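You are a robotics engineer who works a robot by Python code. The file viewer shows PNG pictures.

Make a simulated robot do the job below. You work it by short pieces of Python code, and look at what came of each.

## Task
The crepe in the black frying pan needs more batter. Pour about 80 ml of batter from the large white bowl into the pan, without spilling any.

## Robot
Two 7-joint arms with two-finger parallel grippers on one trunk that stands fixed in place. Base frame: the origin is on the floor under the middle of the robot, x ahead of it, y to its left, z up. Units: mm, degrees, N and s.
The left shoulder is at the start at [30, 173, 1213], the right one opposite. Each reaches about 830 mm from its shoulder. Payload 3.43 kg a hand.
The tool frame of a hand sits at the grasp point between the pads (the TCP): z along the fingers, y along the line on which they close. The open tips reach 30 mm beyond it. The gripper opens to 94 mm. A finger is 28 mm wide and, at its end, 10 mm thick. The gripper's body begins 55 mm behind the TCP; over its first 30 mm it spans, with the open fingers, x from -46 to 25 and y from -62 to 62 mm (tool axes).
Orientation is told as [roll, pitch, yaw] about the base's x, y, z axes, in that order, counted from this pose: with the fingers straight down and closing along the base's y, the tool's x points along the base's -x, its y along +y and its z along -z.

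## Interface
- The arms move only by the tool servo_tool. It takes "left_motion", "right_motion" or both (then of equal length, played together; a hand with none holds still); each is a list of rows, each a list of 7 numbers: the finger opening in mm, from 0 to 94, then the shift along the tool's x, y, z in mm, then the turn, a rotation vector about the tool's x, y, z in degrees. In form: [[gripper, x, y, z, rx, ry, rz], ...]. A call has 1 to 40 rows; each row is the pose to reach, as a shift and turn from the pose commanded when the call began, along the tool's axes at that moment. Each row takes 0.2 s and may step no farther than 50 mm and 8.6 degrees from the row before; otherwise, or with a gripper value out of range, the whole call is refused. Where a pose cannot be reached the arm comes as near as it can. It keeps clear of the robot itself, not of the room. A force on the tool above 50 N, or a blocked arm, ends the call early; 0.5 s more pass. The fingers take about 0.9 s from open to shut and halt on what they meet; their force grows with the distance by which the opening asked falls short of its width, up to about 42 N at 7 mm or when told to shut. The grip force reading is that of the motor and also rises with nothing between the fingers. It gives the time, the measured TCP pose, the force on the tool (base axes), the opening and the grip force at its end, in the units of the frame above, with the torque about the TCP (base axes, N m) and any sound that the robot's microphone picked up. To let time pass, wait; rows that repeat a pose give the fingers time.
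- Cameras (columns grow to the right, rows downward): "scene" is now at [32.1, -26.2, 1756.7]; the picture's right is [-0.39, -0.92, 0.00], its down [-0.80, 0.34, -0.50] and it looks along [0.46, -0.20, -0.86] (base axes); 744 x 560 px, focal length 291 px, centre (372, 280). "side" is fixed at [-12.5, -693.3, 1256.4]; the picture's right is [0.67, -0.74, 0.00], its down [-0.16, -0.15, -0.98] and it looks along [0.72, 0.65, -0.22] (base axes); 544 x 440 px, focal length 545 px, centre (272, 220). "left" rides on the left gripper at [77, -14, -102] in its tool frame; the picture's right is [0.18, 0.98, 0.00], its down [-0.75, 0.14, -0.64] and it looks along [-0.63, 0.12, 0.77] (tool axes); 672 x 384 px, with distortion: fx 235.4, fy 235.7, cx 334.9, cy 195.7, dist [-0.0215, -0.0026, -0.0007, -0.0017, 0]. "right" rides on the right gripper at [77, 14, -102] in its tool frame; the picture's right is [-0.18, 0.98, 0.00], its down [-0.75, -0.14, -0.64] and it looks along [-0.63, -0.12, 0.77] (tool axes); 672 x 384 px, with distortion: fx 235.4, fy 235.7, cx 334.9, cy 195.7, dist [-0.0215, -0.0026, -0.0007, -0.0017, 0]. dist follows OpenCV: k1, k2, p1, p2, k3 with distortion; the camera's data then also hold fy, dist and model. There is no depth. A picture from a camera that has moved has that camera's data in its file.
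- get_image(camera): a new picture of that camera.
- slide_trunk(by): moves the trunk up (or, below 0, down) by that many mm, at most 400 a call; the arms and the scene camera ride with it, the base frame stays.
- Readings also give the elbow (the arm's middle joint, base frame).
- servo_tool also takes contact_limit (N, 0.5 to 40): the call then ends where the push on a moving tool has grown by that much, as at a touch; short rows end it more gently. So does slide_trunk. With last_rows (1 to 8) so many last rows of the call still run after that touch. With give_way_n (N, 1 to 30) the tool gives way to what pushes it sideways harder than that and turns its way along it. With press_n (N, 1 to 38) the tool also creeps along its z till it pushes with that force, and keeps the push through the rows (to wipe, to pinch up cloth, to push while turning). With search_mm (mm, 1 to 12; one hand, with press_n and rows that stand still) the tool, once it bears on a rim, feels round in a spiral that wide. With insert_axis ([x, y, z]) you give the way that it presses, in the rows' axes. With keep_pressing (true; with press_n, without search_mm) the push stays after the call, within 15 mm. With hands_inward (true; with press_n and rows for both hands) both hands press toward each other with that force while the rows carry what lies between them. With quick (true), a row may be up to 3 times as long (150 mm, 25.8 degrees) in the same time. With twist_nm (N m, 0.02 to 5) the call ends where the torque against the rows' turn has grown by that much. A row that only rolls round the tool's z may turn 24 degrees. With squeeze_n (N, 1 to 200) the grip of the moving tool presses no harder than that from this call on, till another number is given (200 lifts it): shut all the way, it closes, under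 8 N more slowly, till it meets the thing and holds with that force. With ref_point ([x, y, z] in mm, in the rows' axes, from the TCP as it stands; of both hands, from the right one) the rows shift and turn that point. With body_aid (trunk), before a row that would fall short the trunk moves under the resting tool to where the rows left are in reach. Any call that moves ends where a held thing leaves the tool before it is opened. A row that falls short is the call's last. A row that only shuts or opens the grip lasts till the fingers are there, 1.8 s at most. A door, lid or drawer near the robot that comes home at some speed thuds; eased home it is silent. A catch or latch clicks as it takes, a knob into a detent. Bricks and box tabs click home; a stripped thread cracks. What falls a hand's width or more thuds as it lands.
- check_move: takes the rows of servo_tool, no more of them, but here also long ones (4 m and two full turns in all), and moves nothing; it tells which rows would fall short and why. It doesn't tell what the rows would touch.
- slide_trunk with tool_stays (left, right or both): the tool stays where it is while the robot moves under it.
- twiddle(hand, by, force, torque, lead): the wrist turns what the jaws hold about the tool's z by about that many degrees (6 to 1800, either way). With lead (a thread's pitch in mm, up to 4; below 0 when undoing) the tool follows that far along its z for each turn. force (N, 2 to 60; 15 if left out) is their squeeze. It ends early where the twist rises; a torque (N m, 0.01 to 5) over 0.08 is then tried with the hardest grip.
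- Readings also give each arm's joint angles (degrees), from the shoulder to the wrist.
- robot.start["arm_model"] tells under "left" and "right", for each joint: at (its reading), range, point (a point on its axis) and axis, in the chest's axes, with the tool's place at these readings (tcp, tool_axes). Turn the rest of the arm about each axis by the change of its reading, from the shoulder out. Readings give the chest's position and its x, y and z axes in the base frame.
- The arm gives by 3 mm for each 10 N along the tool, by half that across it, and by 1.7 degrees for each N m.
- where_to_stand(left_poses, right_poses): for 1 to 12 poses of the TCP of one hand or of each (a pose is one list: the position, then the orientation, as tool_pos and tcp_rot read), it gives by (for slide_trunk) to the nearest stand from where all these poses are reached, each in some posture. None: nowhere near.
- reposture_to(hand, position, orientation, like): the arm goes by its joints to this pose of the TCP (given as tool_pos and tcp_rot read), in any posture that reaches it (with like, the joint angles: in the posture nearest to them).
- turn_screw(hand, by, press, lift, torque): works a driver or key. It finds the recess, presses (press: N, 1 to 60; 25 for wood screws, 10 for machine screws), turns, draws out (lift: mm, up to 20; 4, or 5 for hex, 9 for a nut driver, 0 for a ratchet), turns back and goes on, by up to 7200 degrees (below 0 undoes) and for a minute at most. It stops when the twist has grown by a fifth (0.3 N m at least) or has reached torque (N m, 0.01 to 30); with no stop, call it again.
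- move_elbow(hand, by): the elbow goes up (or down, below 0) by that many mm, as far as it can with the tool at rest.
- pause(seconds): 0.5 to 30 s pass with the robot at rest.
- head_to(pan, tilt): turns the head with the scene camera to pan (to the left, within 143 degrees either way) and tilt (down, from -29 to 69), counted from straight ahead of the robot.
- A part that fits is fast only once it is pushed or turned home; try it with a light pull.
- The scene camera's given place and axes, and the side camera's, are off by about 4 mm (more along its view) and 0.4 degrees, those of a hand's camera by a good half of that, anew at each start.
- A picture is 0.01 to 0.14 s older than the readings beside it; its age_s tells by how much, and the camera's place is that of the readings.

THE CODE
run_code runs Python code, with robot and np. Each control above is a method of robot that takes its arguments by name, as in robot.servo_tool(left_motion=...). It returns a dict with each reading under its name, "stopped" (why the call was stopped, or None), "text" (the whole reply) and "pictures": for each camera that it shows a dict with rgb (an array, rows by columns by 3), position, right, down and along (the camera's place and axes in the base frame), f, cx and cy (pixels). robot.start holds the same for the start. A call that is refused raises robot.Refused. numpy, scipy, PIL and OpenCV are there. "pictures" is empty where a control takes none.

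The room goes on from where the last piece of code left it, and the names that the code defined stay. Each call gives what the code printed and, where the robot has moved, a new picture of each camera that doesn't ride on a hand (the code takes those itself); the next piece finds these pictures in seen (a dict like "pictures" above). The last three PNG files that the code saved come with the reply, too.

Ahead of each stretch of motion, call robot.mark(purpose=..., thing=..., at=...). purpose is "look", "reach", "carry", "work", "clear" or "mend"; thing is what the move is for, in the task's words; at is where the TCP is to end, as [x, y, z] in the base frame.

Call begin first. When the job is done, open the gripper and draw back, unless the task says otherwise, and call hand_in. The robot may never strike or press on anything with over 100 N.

Request:
begin()

```text
The code runs in /workdir/runs/start0.
time: 0.0
left_tool_pos: [419.9, 95.4, 1216.5]
left_tcp_rot: [0.1, 0.0, 0.0]
left_ft_force: [-1.5, 0.0, -0.4]
left_torque: [0.03, -0.02, 0.05]
left_width: 94.1
left_grip_force: 0.0
left_joint angles: [-20.1, 19.6, 0.4, 101.4, -20.5, 67.7, 29.8]
left_elbow: [162.5, 226.2, 1504.9]
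right_tool_pos: [457.9, -371.5, 1245.1]
right_tcp_rot: [0.0, 0.0, -0.1]
right_ft_force: [0.4, 0.4, 0.5]
right_torque: [0.0, -0.01, -0.01]
right_width: 94.1
right_grip_force: 0.0
right_joint angles: [8.4, 19.6, -7.6, 77.4, -17.1, 78.2, -12.6]
right_elbow: [170.1, -296.9, 1480.4]
trunk travel left (down, up): [-330.0, 80.0]
chest position: [-0.4, 0.1, 1213.6]
chest axes: [[1.0, -0.0002, 0.0], [0.0002, 1.0, 0.0], [0.0, 0.0, 1.0]]
head pan, tilt: [-22.8, 59.8]
at 0 s; pictures: scene, side
```

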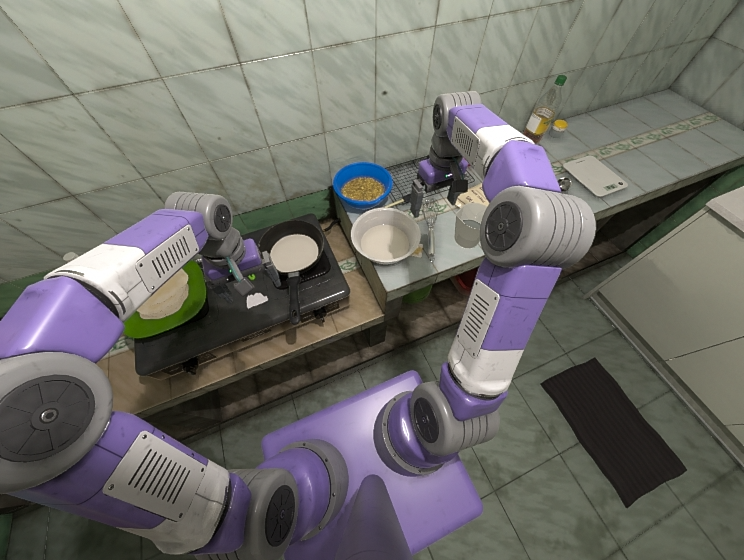

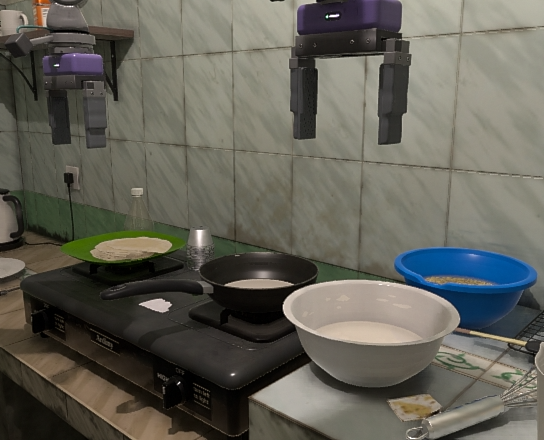

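```python
from PIL import Image
import json
print(robot.start.keys())
print(robot.start['text'] if 'text' in robot.start else '')
print(robot.start['arm_model'])
P={}
for c in ['scene','side','left','right']:
    r=robot.get_image(camera=c)
    P[c]=r['pictures'][c]
    print(c,{k:v for k,v in P[c].items() if k!='rgb'})
def save(p,name,box=None,s=1):
    im=Image.fromarray(np.asarray(p['rgb']).astype(np.uint8))
    if box: im=im.crop(box)
    if s!=1: im=im.resize((int(im.width*s),int(im.height*s)),Image.LANCZOS)
    im.save(name)
save(P['scene'],'a.png',(240,140,520,340),4)
save(P['left'],'l.png',None,1.6)
save(P['right'],'r.png',None,1.6)
```

```text
dict_keys(['stopped', 'text', 'time', 'left_tool_pos', 'left_tcp_rot', 'left_ft_force', 'left_torque', 'left_width', 'left_grip_force', 'left_joint angles', 'left_elbow', 'right_tool_pos', 'right_tcp_rot', 'right_ft_force', 'right_torque', 'right_width', 'right_grip_force', 'right_joint angles', 'right_elbow', 'trunk travel left (down, up)', 'chest position', 'chest axes', 'head pan, tilt', 'pictures', 'arm_model'])
time: 0.0
left_tool_pos: [419.9, 95.4, 1216.5]
left_tcp_rot: [0.1, 0.0, 0.0]
left_ft_force: [-1.5, 0.0, -0.4]
left_torque: [0.03, -0.02, 0.05]
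left_width: 94.1
left_grip_force: 0.0
left_joint angles: [-20.1, 19.6, 0.4, 101.4, -20.5, 67.7, 29.8]
left_elbow: [162.5, 226.2, 1504.9]
right_tool_pos: [457.9, -371.5, 1245.1]
right_tcp_rot: [0.0, 0.0, -0.1]
right_ft_force: [0.4, 0.4, 0.5]
right_torque: [0.0, -0.01, -0.01]
right_width: 94.1
right_grip_force: 0.0
right_joint angles: [8.4, 19.6, -7.6, 77.4, -17.1, 78.2, -12.6]
right_elbow: [170.1, -296.9, 1480.4]
trunk travel left (down, up): [-330.0, 80.0]
chest position: [-0.4, 0.1, 1213.6]
chest axes: [[1.0, -0.0002, 0.0], [0.0002, 1.0, 0.0], [0.0, 0.0, 1.0]]
head pan, tilt: [-22.8, 59.8]
{'left': {'at': [-20.09, 19.56, 0.44, 101.39, -20.47, 67.68, 29.78], 'range': [[-129.0, 129.0], [-84.0, 118.0], [-147.0, 147.0], [2.0, 147.0], [-164.0, 164.0], [-115.0, 115.0], [-172.0, 172.0]], 'point': [[30.0, 119.2, -148.5], [30.0, 173.4, 0.0], [60.4, 194.3, 89.4], [162.7, 227.7, 291.0], [256.3, 188.4, 285.6], [418.8, 95.4, 208.8], [418.8, 95.4, 138.8]], 'axis': [[0.0, 0.3429, 0.9394], [0.3434, 0.8822, -0.3221], [-0.3144, -0.2151, -0.9246], [0.3502, 0.879, -0.3236], [-0.8029, 0.4596, 0.3796], [0.4968, 0.8679, 0.0], [-0.0002, 0.0001, 1.0]], 'slides': [False, False, False, False, False, False, False], 'tcp': [418.8, 95.4, 3.8], 'tool_axes': [[-1.0, 0.0002, -0.0002], [0.0002, 1.0, -0.0001], [0.0002, -0.0001, -1.0]]}, 'right': {'at': [8.36, 19.59, -7.59, 77.44, -17.12, 78.16, -12.59], 'range': [[-129.0, 129.0], [-84.0, 118.0], [-147.0, 147.0], [2.0, 147.0], [-164.0, 164.0], [-115.0, 115.0], [-172.0, 172.0]], 'point': [[30.0, -119.2, -148.5], [30.0, -173.4, 0.0], [62.1, -209.1, 84.0], [169.1, -297.2, 265.6], [264.5, -329.2, 279.3], [457.9, -372.4, 237.8], [457.9, -372.4, 167.7]], 'axis': [[0.0, 0.3429, -0.9394], [0.1454, 0.9294, 0.3393], [0.3318, -0.3688, 0.8683], [0.2673, 0.9194, 0.2884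], [0.9552, -0.2134, -0.2052], [0.2181, 0.9759, 0.0003], [0.0001, 0.0003, -1.0]], 'slides': [False, False, False, False, False, False, False], 'tcp': [457.9, -372.4, 32.7], 'tool_axes': [[-1.0, 0.0001, -0.0001], [0.0001, 1.0, 0.0003], [0.0001, 0.0003, -1.0]]}}
scene {'position': array([  32.1,  -26.2, 1756.7]), 'right': array([-0.3884, -0.9215,  0.    ]), 'down': array([-0.7968,  0.3358, -0.5023]), 'along': array([ 0.4629, -0.1951, -0.8647]), 'f': 290.7, 'cx': 372.0, 'cy': 280.0, 'age_s': 0.027}
side {'position': array([ -12.5, -693.3, 1256.4]), 'right': array([ 0.669 , -0.7433,  0.    ]), 'down': array([-0.1639, -0.1475, -0.9754]), 'along': array([ 0.725 ,  0.6525, -0.2205]), 'f': 545.4, 'cx': 272.0, 'cy': 220.0, 'age_s': 0.075}
left {'position': array([ 341.6,   81. , 1318. ]), 'right': array([-1.816e-01,  9.834e-01, -9.000e-04]), 'down': array([0.7539, 0.1398, 0.642 ]), 'along': array([ 0.6315,  0.1159, -0.7668]), 'f': 235.4, 'cx': 334.9, 'cy': 195.7, 'fy': 235.7, 'dist': array([-0.0215, -0.0026, -0.0007, -0.0017,  0.    ]), 'model': 'radial', 'age_s': 0.049}
right {'position': array([ 381. , -358.2, 1348. ]), 'right': array([0.1824, 0.9832, 0.0012]), 'down': array([ 0.7541, -0.1407,  0.6416]), 'along': array([ 0.631 , -0.1162, -0.7671]), 'f': 235.4, 'cx': 334.9, 'cy': 195.7, 'fy': 235.7, 'dist': array([-0.0215, -0.0026, -0.0007, -0.0017,  0.    ]), 'model': 'radial', 'age_s': 0.028}
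at 0 s; pictures: a.png, l.png, r.png
```

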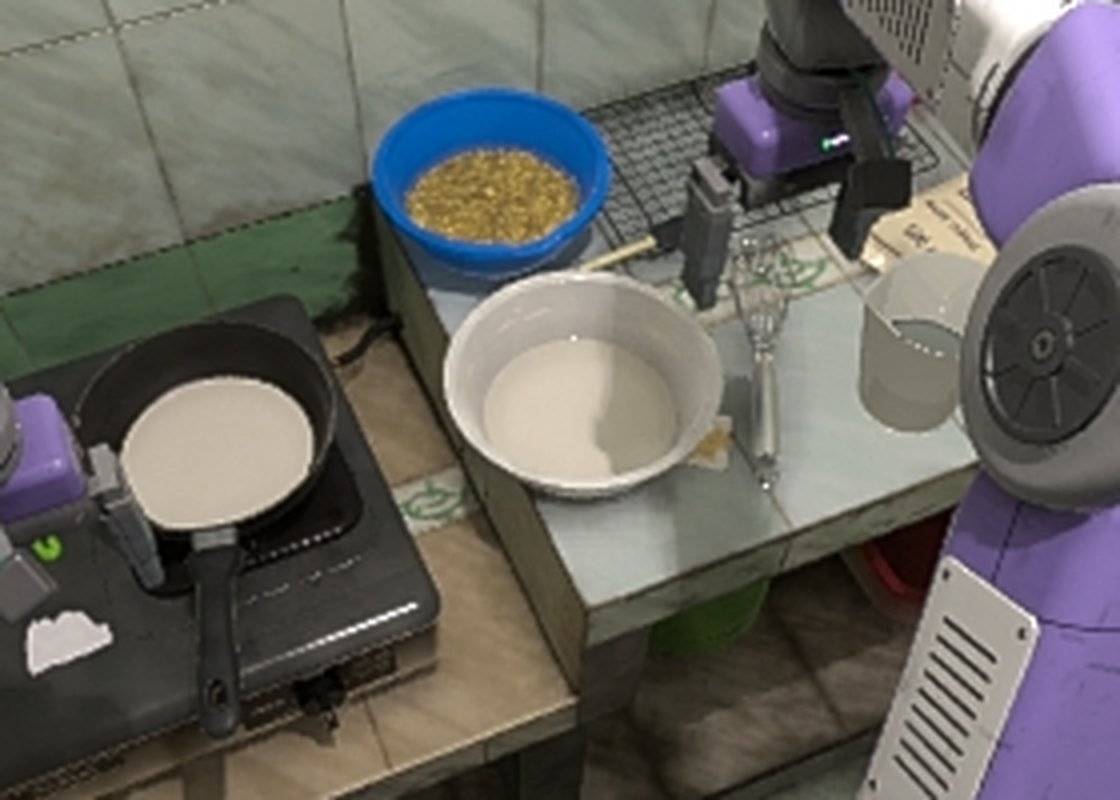

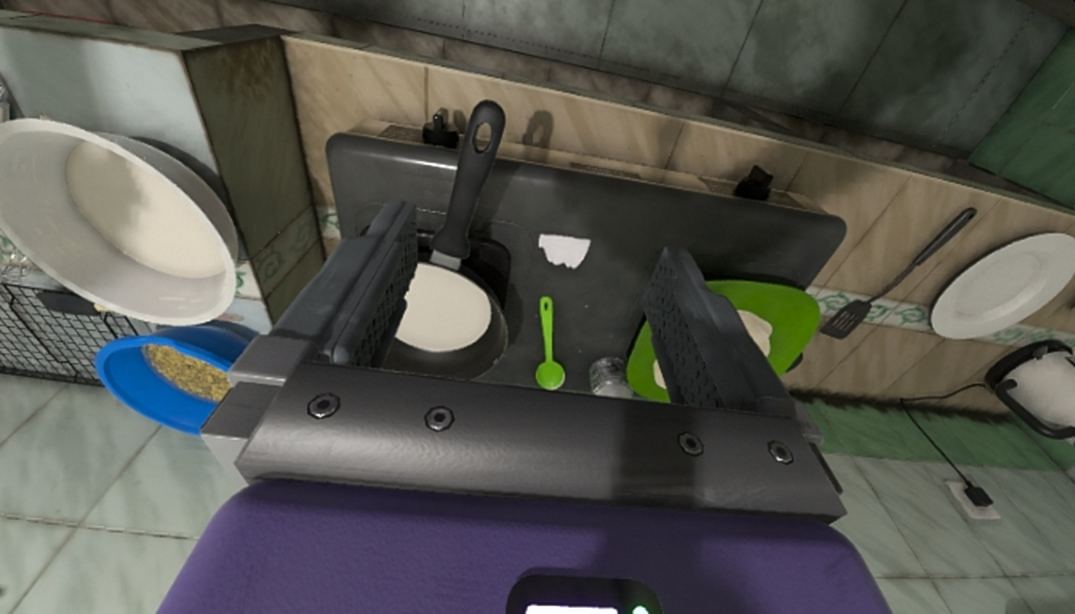

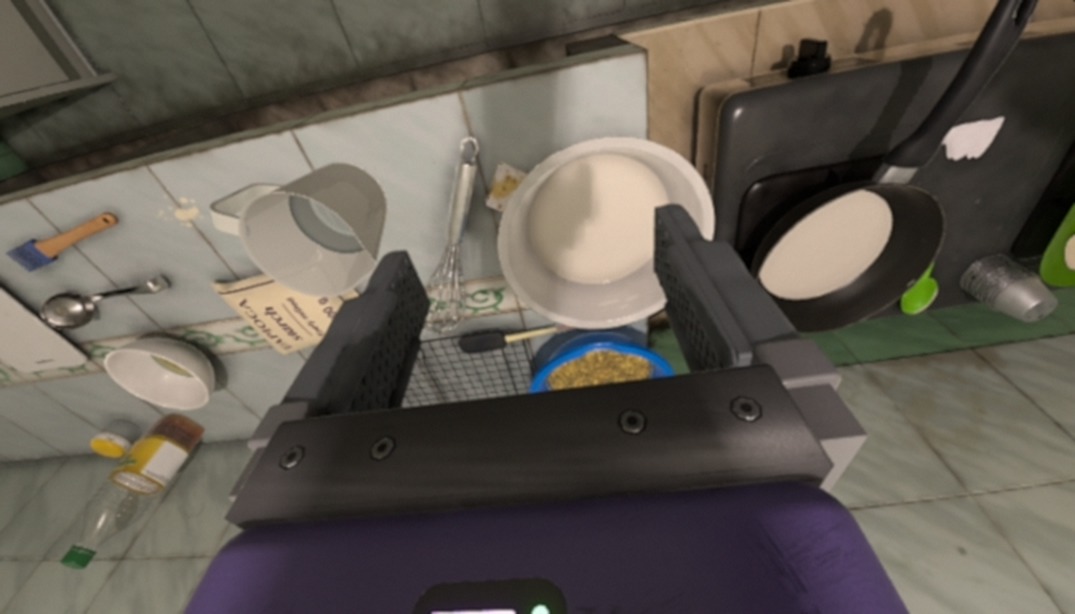

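```python
save(P['side'],'a.png',(270,260,480,410),5)
save(P['side'],'b.png',(170,230,340,350),6)
save(P['right'],'c.png',(290,60,610,230),4)
```

```text
at 0 s; pictures: a.png, b.png, c.png
```

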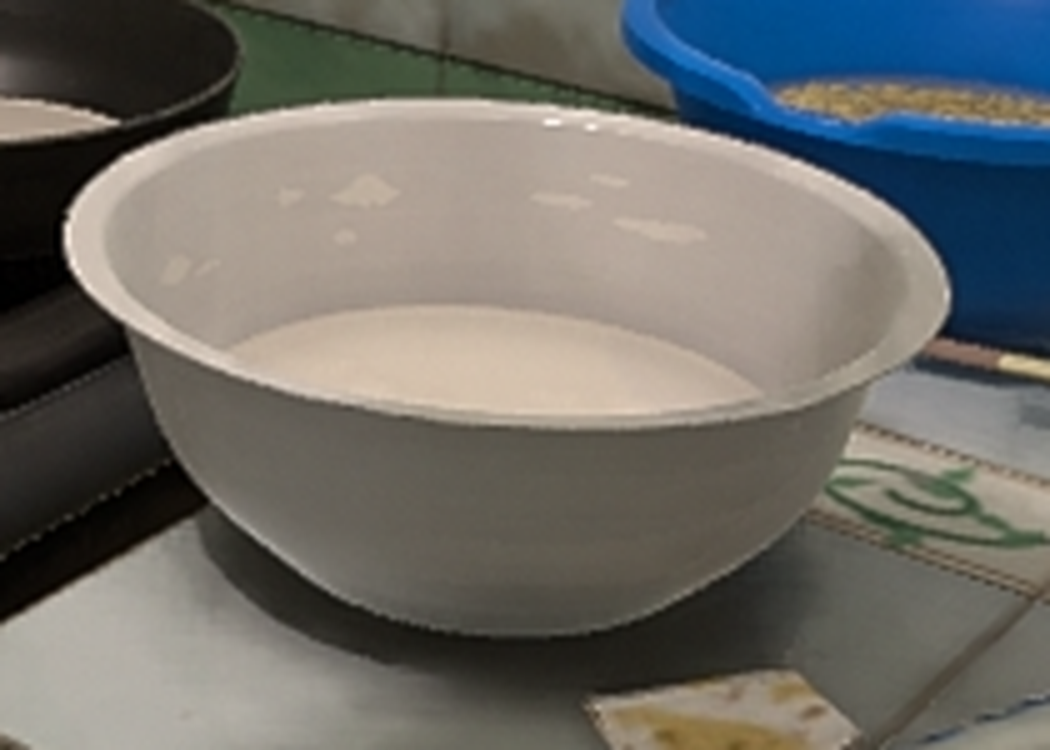

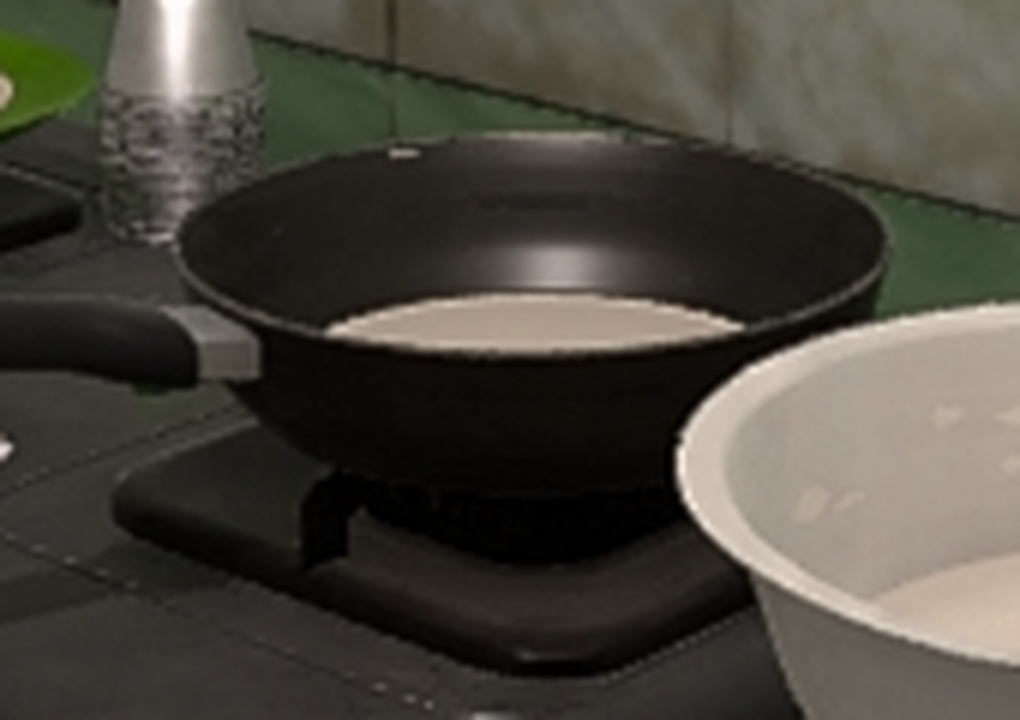

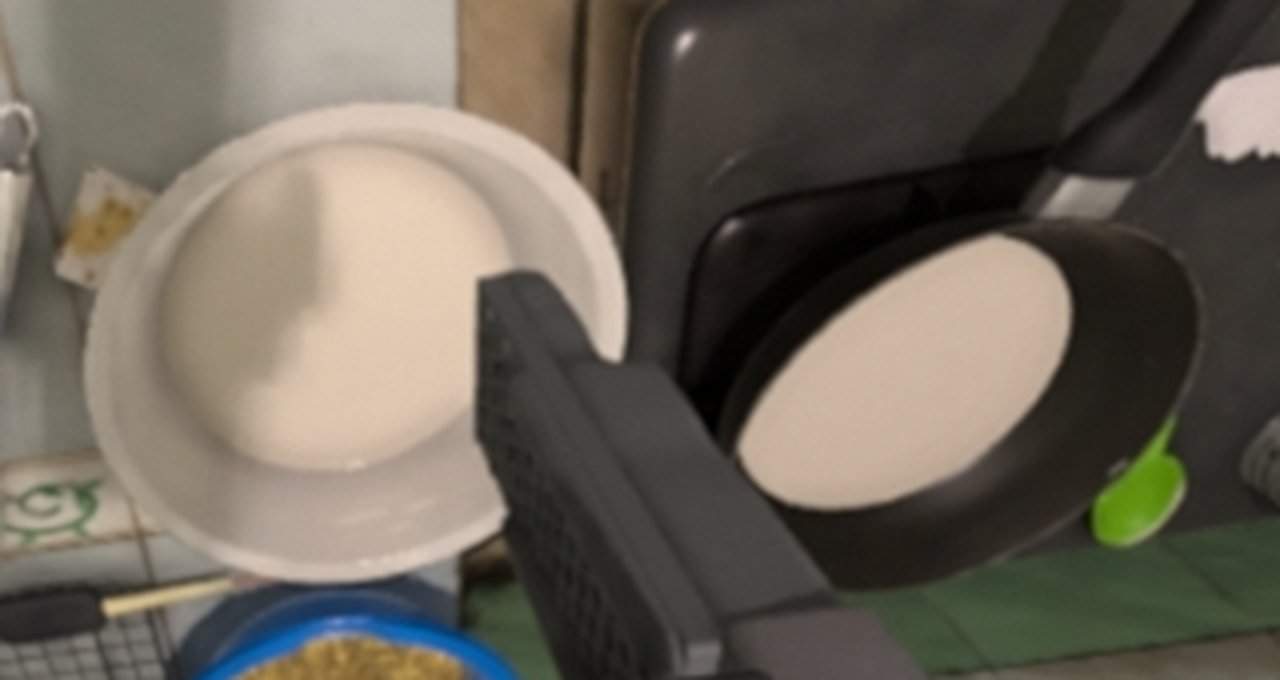

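```python
import cv2
from scipy.optimize import least_squares
from scipy.spatial.transform import Rotation as Rot
from PIL import ImageDraw
def proj(p,X):
    X=np.atleast_2d(np.asarray(X,float))-p['position']
    z=X@p['along']; x=X@p['right']/z; y=X@p['down']/z
    if 'dist' in p:
        k1,k2,p1,p2,k3=p['dist']; r2=x*x+y*y; k=1+k1*r2+k2*r2*r2
        x,y=x*k+2*p1*x*y+p2*(r2+2*x*x), y*k+p1*(r2+2*y*y)+2*p2*x*y
    return np.c_[p['f']*x+p['cx'],p.get('fy',p['f'])*y+p['cy']]
def ray(p,uv):
    uv=np.atleast_2d(np.asarray(uv,float))
    K=np.array([[p['f'],0,p['cx']],[0,p.get('fy',p['f']),p['cy']],[0,0,1]])
    n=cv2.undistortPoints(uv.reshape(-1,1,2),K,np.array(p.get('dist',np.zeros(5)),float)).reshape(-1,2)
    d=n[:,:1]*p['right']+n[:,1:]*p['down']+p['along']
    return d/np.linalg.norm(d,axis=1,keepdims=True)
def onz(p,uv,z):
    d=ray(p,uv); t=(z-p['position'][2])/d[:,2]
    return p['position']+d*t[:,None]
def tri(*obs):
    A=np.zeros((3,3));b=np.zeros(3)
    for p,uv in obs:
        d=ray(p,uv)[0];M=np.eye(3)-np.outer(d,d);A+=M;b+=M@p['position']
    X=np.linalg.solve(A,b)
    return X.round(1),[np.round(proj(p,X)[0]-np.ravel(uv),1) for p,uv in obs]
def un(pts,o,s): return np.array(pts,float)/s+np.array(o)
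def circ(c,r,n=720):
    a=np.linspace(0,2*np.pi,n); return np.c_[c[0]+r*np.cos(a),c[1]+r*np.sin(a),np.full(n,c[2])]
def cres(p,pts,C):
    q=proj(p,C); d=np.linalg.norm(q[None]-pts[:,None],axis=2); i=d.argmin(1)
    t=q[(i+1)%(len(q)-1)]-q[(i-1)%(len(q)-1)]; t/=np.linalg.norm(t,axis=1,keepdims=True)
    e=pts-q[i]; return e[:,0]*t[:,1]-e[:,1]*t[:,0]
def fitc(obs,x0):
    f=lambda x: np.concatenate([cres(p,pts,circ(x[:3],x[3])) for p,pts in obs])
    r=least_squares(f,x0); return r.x.round(1),np.round(r.fun,1)
bowl_obs=[(P['side'],un([(63,235),(100,170),(200,123),(420,96),(600,110),(800,160),(920,232),(951,295),(920,352),(800,410),(580,432),(350,408),(200,362),(100,300)],(270,260),5)),
(P['scene'],un([(444,380),(470,315),(520,280),(585,268),(660,290),(705,330),(724,385),(700,440),(650,480),(580,494),(510,470),(465,430)],(240,140),4)),
(P['right'],un([(84,360),(105,275),(160,192),(260,125),(380,100),(500,124),(590,200),(628,300),(500,528),(420,570),(330,584),(230,564),(130,490)],(290,60),4))]
print('bowl',fitc(bowl_obs,[480,-280,1060,110]))
for k in range(3): print(fitc([o for i,o in enumerate(bowl_obs) if i!=k],[480,-280,1060,110])[0])
bat_obs=[(P['side'],un([(230,349),(300,320),(430,305),(560,315),(680,350),(755,392)],(270,260),5)),
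(P['scene'],un([(483,412),(500,372),(540,345),(590,338),(640,355),(672,388),(678,420),(495,450)],(240,140),4)),
(P['right'],un([(162,330),(185,250),(250,175),(350,143),(440,162),(500,230),(460,410),(400,452),(320,471),(230,445),(180,390)],(290,60),4))]
print('batter',fitc(bat_obs,[480,-280,1000,80]))
pan_obs=[(P['side'],un([(176,245),(220,192),(330,152),(540,130),(720,150),(840,195),(889,250),(840,298),(740,335),(520,356),(330,338),(220,298)],(170,230),6)),
(P['scene'],un([(77,420),(105,365),(160,328),(220,316),(285,335),(325,375),(338,420),(320,470),(280,508),(215,530)],(240,140),4)),
(P['right'],un([(1050,218),(1140,228),(1190,275),(1203,330),(1180,410),(1090,510),(1000,560),(880,590),(720,440),(755,345),(840,268),(940,225)],(290,60),4))]
print('pan',fitc(pan_obs,[550,-50,1040,110]))
cr_obs=[(P['side'],un([(330,328),(400,303),(530,291),(660,302),(742,324)],(170,230),6)),
(P['scene'],un([(121,455),(145,410),(190,382),(240,376),(290,398),(314,440),(300,485),(140,500)],(240,140),4)),
(P['right'],un([(738,450),(780,365),(880,280),(1000,233),(1055,260),(1073,320),(1040,400),(950,476),(830,511),(765,495)],(290,60),4))]
print('crepe',fitc(cr_obs,[550,-50,1000,80]))
# counter corner
print(tri((P['scene'],un([(587,607)],(240,140),4)),(P['side'],[(249,397)]),(P['right'],un([(645,51)],(0,0),1.6)),(P['left'],un([(183,53)],(0,0),1.6))))
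save(P['left'],'a.png',(0,50,170,220),6)
save(P['side'],'b.png',(0,200,544,440),2.5)
```

```text
bowl (array([ 609.1, -318.6,  970.7,  120.6]), array([-1.5, -1. , -0.6,  0. ,  0.7,  1. ,  1.8,  2.2,  1.3, -0.2, -0.3,
       -0.6, -0.7, -0.7,  0.8,  1.1,  0.5, -0. ,  0.3,  0.1, -0.9, -0.4,
       -1.3, -1.7,  0.2,  1.1, -1.5, -0.7, -0.5,  0.4,  1.3,  1.7,  1.7,
        0.1, -1.1, -2.4, -2.5, -1.7, -1.1]))
[ 611.9 -320.5  969.4  122. ]
[ 610.2 -318.   970.2  120.9]
[ 603.9 -319.1  972.1  119.6]
batter (array([ 581.9, -321.7,  976.3,   77.3]), array([ -6.8,   3.8,  12.1,  10.7,  -0.6, -14.5,  -6.5,  -2.1,   2.3,
         4.6,   5.8,   4. ,   0.9,  -8.3,  -1.3,  -0.7,  -1.6,  -0.9,
         0.3,   2.9,   3.2,   2.3,   1. ,   0.3,  -0.3]))
pan (array([715.1,  -8.1, 935.2, 117.2]), array([ 0.7,  0.4,  0.1,  0.1,  1.2,  3.1,  3.1,  1.6,  0.5,  0.3,  0.1,
        0.6,  0.8,  0. , -0.2, -0.1,  1.4,  2. ,  0.6, -0.3, -0.7, -0.3,
        3.2,  2.5,  1.3, -1.1, -3.1, -3.6, -2.4, -1. , -0.8, -5.1, -4.8,
       -2. ]))
crepe (array([691.5, -29.2, 936.4,  78.5]), array([-2.4,  4.9,  9. ,  5.4, -1.9, -6.7, -2.2,  1.5,  4.1,  6.4,  2.7,
       -1.4, -7.5, -5.5, -1.3, -0.2, -3.1,  0.5,  4.6,  4.2,  3.1,  0.4,
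       -3.5]))
(array([ 438.1, -251.8,  881.8]), [array([0. , 0.1]), array([2.1, 0.1]), array([ 1.2, -1.5]), array([0. , 0.1])])
at 0 s; pictures: a.png, b.png
```

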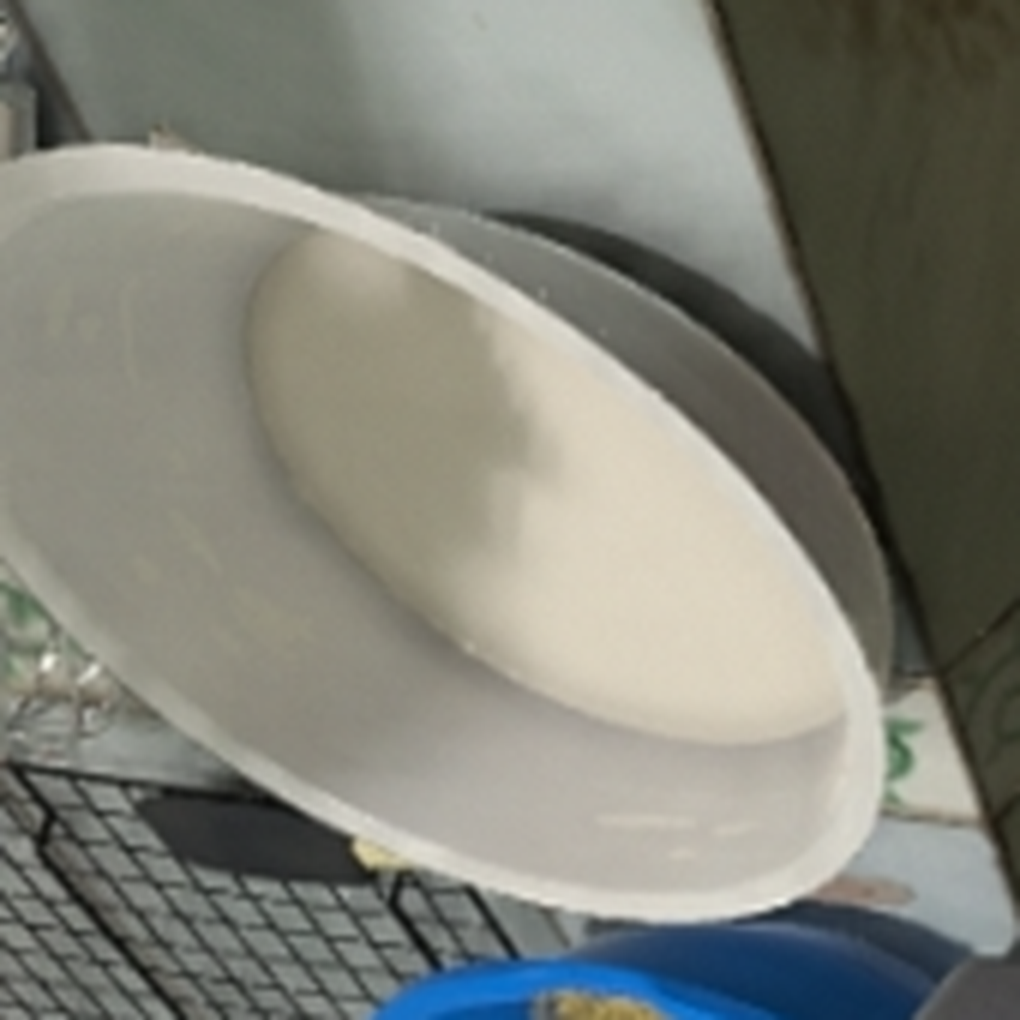

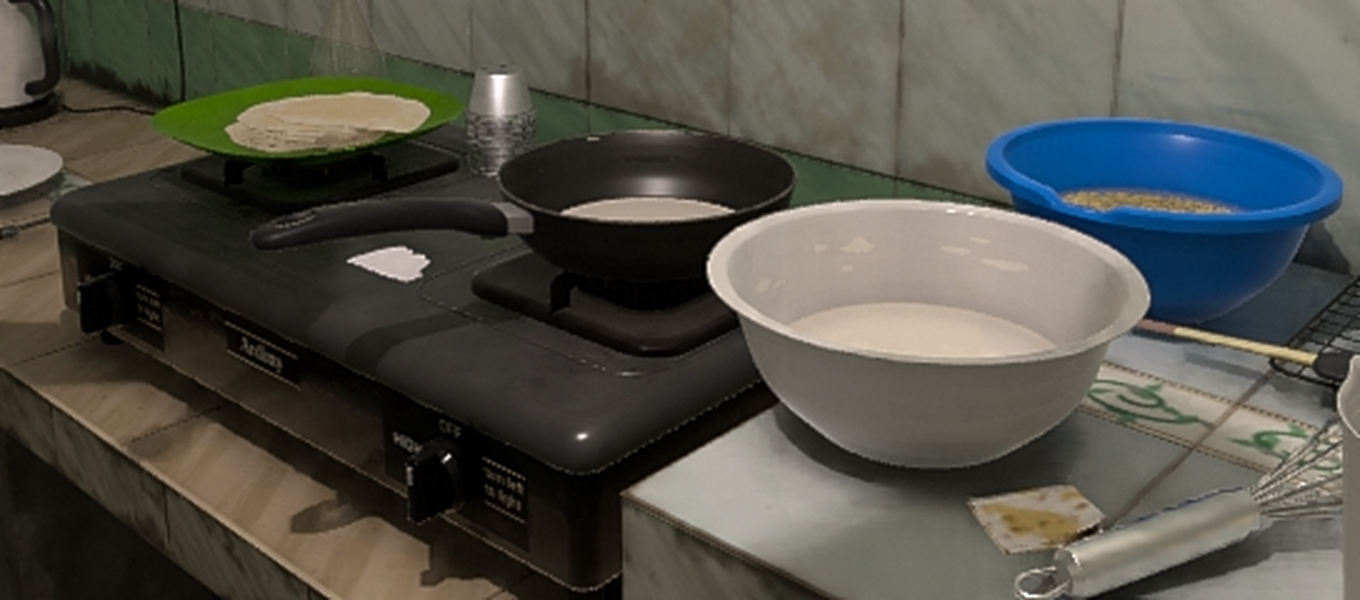

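```python
bowl_obs.append((P['left'],un([(10,157),(110,143),(250,165),(350,198),(520,290),(700,420),(830,585),(882,720),(865,830),(790,897),(660,922),(500,895),(340,830),(180,725),(10,570)],(0,50),6)))
bat_obs.append((P['left'],un([(300,240),(262,285),(250,350),(285,445),(370,560),(480,655),(600,718),(720,745),(830,725)],(0,50),6)))
cr_obs.append((P['left'],un([(440,265),(470,278),(488,300),(490,320),(475,342),(445,352),(415,348),(398,338)],(0,0),1.6)))
inn_obs=[(P['left'],un([(10,235),(60,202),(150,190),(260,205),(845,740),(830,810),(760,868),(660,888),(500,862)],(0,50),6)),
(P['side'],un([(102,240),(140,182),(220,143),(420,117),(880,235),(908,290),(880,340)],(270,260),5))]
names=['scene','side','left','right']
def nm(p):
    for n in names:
        if P[n] is p: return n
def adj(p,d):
    q=dict(p); R=Rot.from_rotvec(np.radians(d[3:6])).as_matrix()
    q['position']=p['position']+d[:3]
    for k in ['right','down','along']: q[k]=R@p[k]
    return q
corner=[(P['scene'],un([(587,607)],(240,140),4)),(P['side'],un([(620,494)],(0,200),2.5)),(P['right'],un([(645,51)],(0,0),1.6)),(P['left'],un([(183,53)],(0,0),1.6))]
def F(x):
    C={n:adj(P[n],x[6*i:6*i+6]) for i,n in enumerate(names)}
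    y=x[24:]
    r=[]
    for obs,c,rad in [(bowl_obs,y[0:3],y[3]),(bat_obs,[y[0],y[1],y[4]],y[5]),(pan_obs,y[6:9],y[9]),(cr_obs,[y[6],y[7],y[10]],y[11]),(inn_obs,[y[0],y[1],y[15]],y[16])]:
        for p,pts in obs: r.append(cres(C[nm(p)],pts,circ(c,rad))/0.5)
    for p,pts in corner: r.append((proj(C[nm(p)],y[12:15])-pts).ravel()/0.7)
    for i,n in enumerate(names):
        s=1 if i<2 else 0.6
        r.append(x[6*i:6*i+3]/(3*s)); r.append(x[6*i+3:6*i+6]/(0.3*s))
    return np.concatenate(r)
x0=np.r_[np.zeros(24),609,-319,971,120.6,915,90,715,-8,935,117,890,90,438,-252,882,968,110]
sol=least_squares(F,x0)
np.set_printoptions(suppress=True,linewidth=160,precision=2)
print(sol.x[:24].reshape(4,6)); print(sol.x[24:]); print(np.std(sol.fun))
print(np.sqrt(np.diag(np.linalg.inv(sol.jac.T@sol.jac)))[24:])
D={n:sol.x[6*i:6*i+6] for i,n in enumerate(names)}
C={n:adj(P[n],D[n]) for n in names}
```

```text
[[ 2.16 -0.71 -0.18 -0.2   0.12  0.04]
 [-0.94 -3.76  0.99 -0.19 -0.32  0.18]
 [-0.08 -0.64 -2.62 -0.28  0.19 -0.06]
 [-0.35  2.24  2.33 -0.31  0.65 -0.07]]
[ 603.83 -321.51  975.28  119.69  918.06   86.93  710.64  -10.17  936.46  116.64  892.49   85.35  435.22 -253.06  883.09  973.23  107.9 ]
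2.0709673766349526
[1.88 1.42 1.97 0.46 2.22 0.42 2.46 1.69 2.32 0.53 2.52 0.46 1.59 1.45 2.31 2.02 0.45]
at 0 s; pictures: none, as the robot has not moved
```

```python
y=sol.x[24:]
def overlay(p,curves,box,s,name=None,pts=None):
    im=Image.fromarray(np.asarray(p['rgb']).astype(np.uint8)).crop(box); im=im.resize((int(im.width*s),int(im.height*s)),Image.LANCZOS)
    d=ImageDraw.Draw(im); cols=['red','lime','cyan','yellow','magenta','orange']
    for i,c in enumerate(curves):
        q=(proj(p,c)-np.array(box[:2]))*s
        for u,v in q[::4 if len(q)>200 else 1]: d.ellipse([u-1,v-1,u+1,v+1],fill=cols[i%6])
    if name: im.save(name)
    return im
cs=[circ(y[0:3],y[3]),circ([y[0],y[1],y[4]],y[5]),circ(y[6:9],y[9]),circ([y[6],y[7],y[10]],y[11]),circ([y[0],y[1],y[15]],y[16])]
overlay(C['side'],cs,(190,240,470,400),5,'a.png')
overlay(C['right'],cs,(290,60,610,230),4,'b.png')
overlay(C['left'],cs,(0,50,340,250),4,'c.png')
print(sol.fun)
```

```text
[  0.1    0.3   -0.22  -0.38  -0.02  -0.36   0.11   0.35   0.34  -1.22  -0.98  -1.18  -0.85   0.03   0.15   0.86   0.06  -0.65   0.55   0.8   -0.31   0.78
  -1.32  -2.6    0.42   1.48  -0.52   0.29  -0.39   0.01   0.4   -0.12  -0.05  -1.96  -0.19  -2.03  -1.76   0.01   1.22   0.16   1.     1.33   0.72   1.2
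  -1.99  -0.55   0.5    2.25   1.82  -0.1   -0.63  -0.64   0.63  -1.59   0.57  -0.25  -0.2   -0.56   0.12   0.69  -0.45   0.03  -0.12  -0.75  -0.65  -1.08
  -0.37   0.23   0.52   3.06   0.84  -0.33  -1.77  -0.37  -0.05  -0.54  -1.44  -0.48   0.85   0.35   0.36  -0.2    1.8    1.68  -0.02  -1.05  -1.32  -1.53
   3.6    0.45  -1.11  -2.12  -0.65   2.35   3.85   4.26   2.87   2.6    2.4    3.73   1.75  -0.38  -1.28  -1.29   1.66   3.1    1.12   0.15  -0.38   0.69
   4.     3.03   2.69  -0.21  -3.02  -3.26  -1.03   1.52  -2.81 -11.92 -11.65  -6.28   3.6    2.34   2.6    2.58   1.83  -1.09  -0.32  -0.15   0.07   1.05
  -0.65  -0.89   1.45  -2.11   7.85   8.02  -3.76  -3.49  -1.58  -0.82  -0.08  -1.12  -3.05   2.5   -0.45  -2.08  -1.77  -0.67  -0.49  -0.38   2.03  -0.19
  -1.08  -0.18   0.06   1.13   1.21   1.83   0.93   0.8   -1.24   0.83   0.44   0.66  -1.74  -1.53   0.75  -0.25   1.3    0.51   0.29   1.06   0.74  -0.51
  -0.43   0.72  -0.24  -0.06  -0.68   0.4    0.12  -0.31  -1.25   0.33  -0.63  -1.08   0.6   -0.05  -0.35  -1.45  -1.53   1.05  -0.36  -0.2    1.25   1.29
  -1.75   3.63  -0.39]
at 0 s; pictures: a.png, b.png, c.png
```

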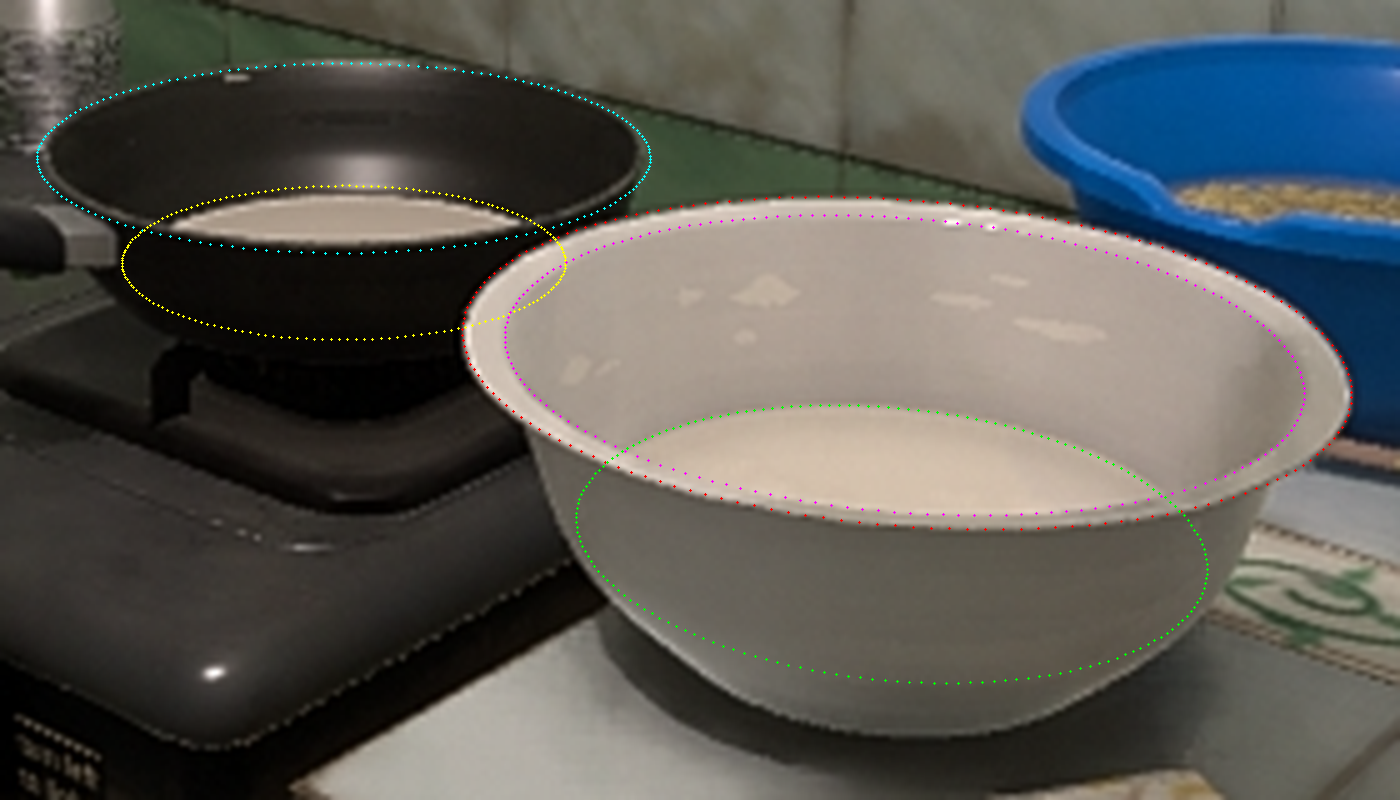

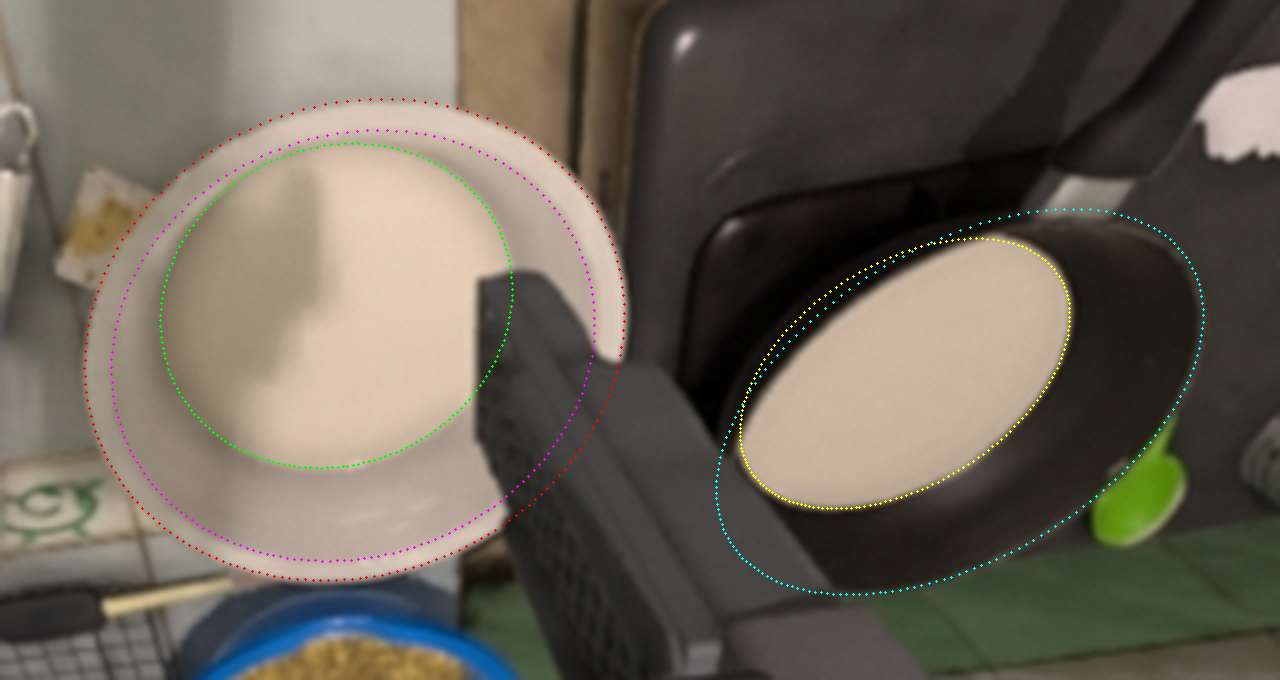

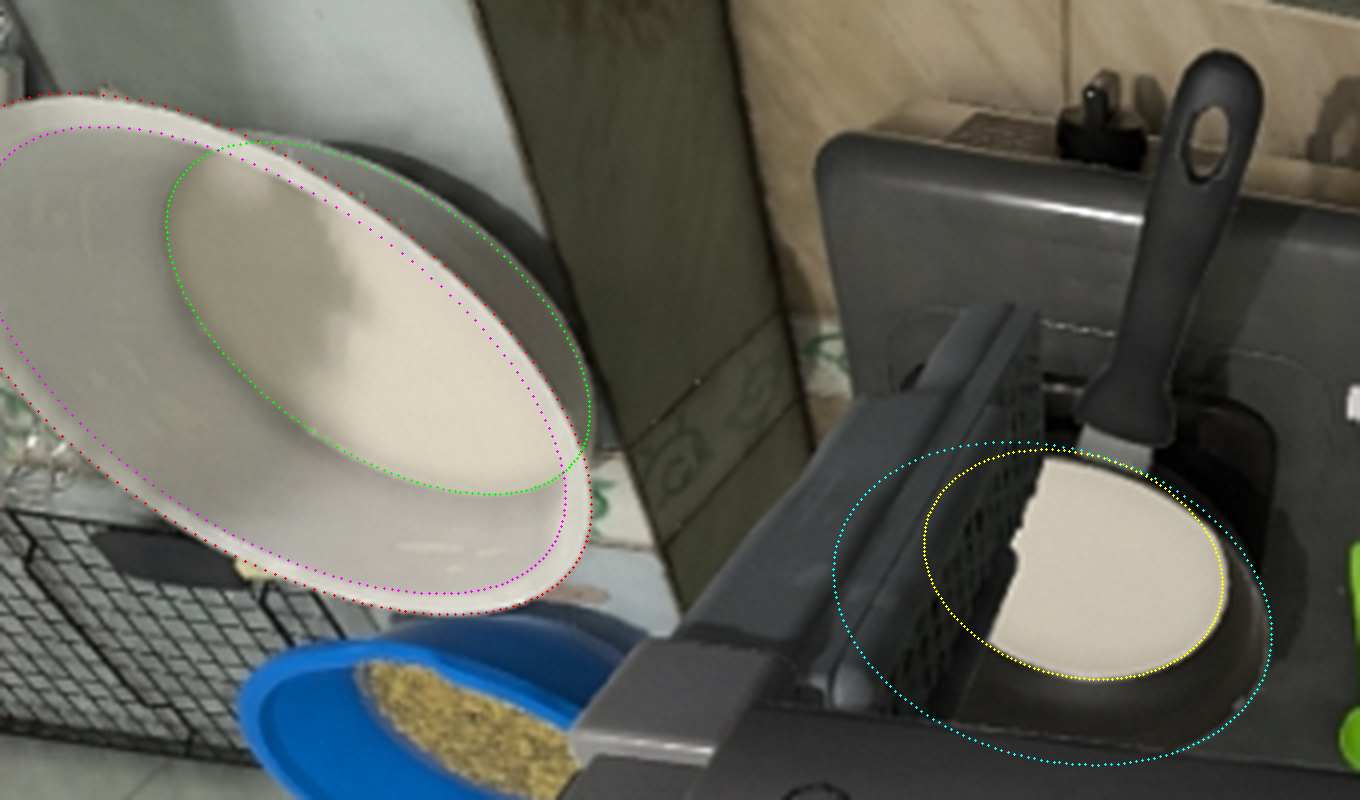

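```python
pan_obs[2]=(P['right'],un([(1050,218),(1140,228),(1190,275),(1203,330),(1180,410),(1090,510),(1000,560),(880,590)],(290,60),4))
cr_obs[2]=(P['right'],un([(1055,260),(1073,320),(1040,400),(950,476),(830,511),(765,495)],(290,60),4))
sol=least_squares(F,x0)
print(sol.x[:24].reshape(4,6)); print(sol.x[24:]); print(np.std(sol.fun))
D={n:sol.x[6*i:6*i+6] for i,n in enumerate(names)}
C={n:adj(P[n],D[n]) for n in names}
y=sol.x[24:]
# silhouette rays -> r(z) hyperbolas ; envelope
sil=un([(124,325),(140,385),(160,435),(200,487),(260,543),(330,592),(400,620),(480,636),(540,639),(620,628),(700,592),(770,540),(810,500),(845,445),(868,385)],(270,260),5)
zs=np.arange(878,975,4.)
rr=np.array([np.linalg.norm(onz(C['side'],sil,z)[:,:2]-y[:2],axis=1) for z in zs])
for z,r in zip(zs,rr): print(z,r[:8].min().round(1),r[8:].min().round(1),r[:8].argmin(),r[8:].argmin()+8)
# other things
blue=[(C['side'],un([(985,162),(1020,130),(1120,117),(1230,130),(1320,160),(1343,190),(1310,215),(1220,228)],(0,200),2.5)),(C['scene'],un([(372,170),(400,120),(490,87),(570,110),(610,170),(570,225),(480,255),(400,220)],(240,140),4))]
print('blue',fitc(blue,[850,-330,970,120]))
jug=[(C['right'],un([(240,225),(258,197),(300,195),(345,218),(375,260),(345,291),(300,293),(258,268)],(0,0),1.6)),(C['scene'],un([(866,295),(890,265),(940,250),(985,262),(930,350),(885,320)],(240,140),4))]
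print('jug',fitc(jug,[520,-580,1000,55]))
print('whisk end',onz(C['right'],un([(470,145),(445,325)],(0,0),1.6),895))
print('pan handle end',tri((C['side'],un([(252,240)],(0,200),2.5)),(C['left'],un([(488,101)],(0,0),1.6)),(C['scene'],un([(220,735)],(240,140),4))))
```

```text
[[ 3.37 -0.08  2.99 -0.06  0.15 -0.07]
 [ 0.29 -1.99  1.73 -0.11 -0.21  0.02]
 [-0.77 -0.48 -0.65 -0.2   0.22  0.12]
 [-0.55  1.23 -1.05 -0.17  0.38 -0.16]]
[ 604.95 -321.39  975.47  119.65  918.23   86.88  714.74   -8.18  937.42  114.3   888.92   86.89  436.33 -253.04  883.92  973.45  108.05]
1.0019777739483364
878.0 42.0 43.7 7 8
882.0 49.2 50.4 7 8
886.0 55.9 57.2 6 8
890.0 62.2 63.8 5 9
894.0 67.7 68.2 5 10
898.0 71.4 72.0 4 10
902.0 75.3 76.3 4 10
906.0 79.8 80.4 4 11
910.0 83.8 82.5 3 11
914.0 86.5 85.4 3 11
918.0 89.9 88.9 3 11
922.0 93.2 90.9 2 12
926.0 95.1 93.4 2 12
930.0 97.4 95.9 1 13
934.0 98.0 96.6 1 13
938.0 99.4 98.0 1 13
942.0 101.4 100.1 1 13
946.0 102.2 100.6 0 14
950.0 102.3 100.8 0 14
954.0 103.3 101.8 0 14
958.0 105.1 103.6 0 14
962.0 107.6 106.2 0 14
966.0 110.8 109.5 0 14
970.0 114.7 113.5 0 14
974.0 119.2 118.1 0 14
blue (array([ 869.4, -341.7,  978.4,  115.4]), array([-0.6,  0.5, -1.3, -1.1, -0.8,  0.5, -0.2, -1.8,  0.3,  0.6, -0. ,  0.6,  0.1,  1.5, -0.3,  1.1]))
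jug (array([ 520.4, -609.7, 1028.7,   59.1]), array([-0.6,  0.3,  1.3,  0.6, -3.2,  3.1,  0.1, -1.5, -1.6,  1. ,  0.3, -0.4,  0.3,  0.6]))
whisk end [[ 489.27 -455.15  895.  ]
 [ 744.9  -574.9   895.  ]]
pan handle end (array([414.8,  54. , 950.6]), [array([-0.2, -0.7]), array([2.3, 1.6]), array([1.4, 0. ])])
at 0 s; pictures: none, as the robot has not moved
```

```python
B=np.array([y[0],y[1],y[2]]); PAN=np.array(y[6:9]); Y0=y.copy()
jc=[circ([520.4,-609.7,1028.7],59.1)]
overlay(C['right'],jc,(120,80,330,220),5,'a.png')
overlay(C['scene'],jc,(420,180,510,270),9,'b.png')
T0=np.array(robot.start['right_tool_pos'])
def box(T,R,xr,yr,zr):
    pts=[]
    for t in np.linspace(0,1,15):
        for a in (0,1):
            for b in (0,1):
                pts+= [[xr[0]+t*(xr[1]-xr[0]),yr[a],zr[b]],[xr[a],yr[0]+t*(yr[1]-yr[0]),zr[b]],[xr[a],yr[b],zr[0]+t*(zr[1]-zr[0])]]
    return T+np.array(pts)@R.T
Rb=np.diag([-1.,1,-1])
overlay(C['side'],jc+[box(T0,Rb,(-46,25),(-62,62),(-85,-55))],(244,0,544,440),2.5,'c.png')
for i in range(3):
    r=robot.get_image(camera='side'); print(r['text'])
```

```text
taken
taken
taken
at 0 s; pictures: a.png, b.png, c.png
```

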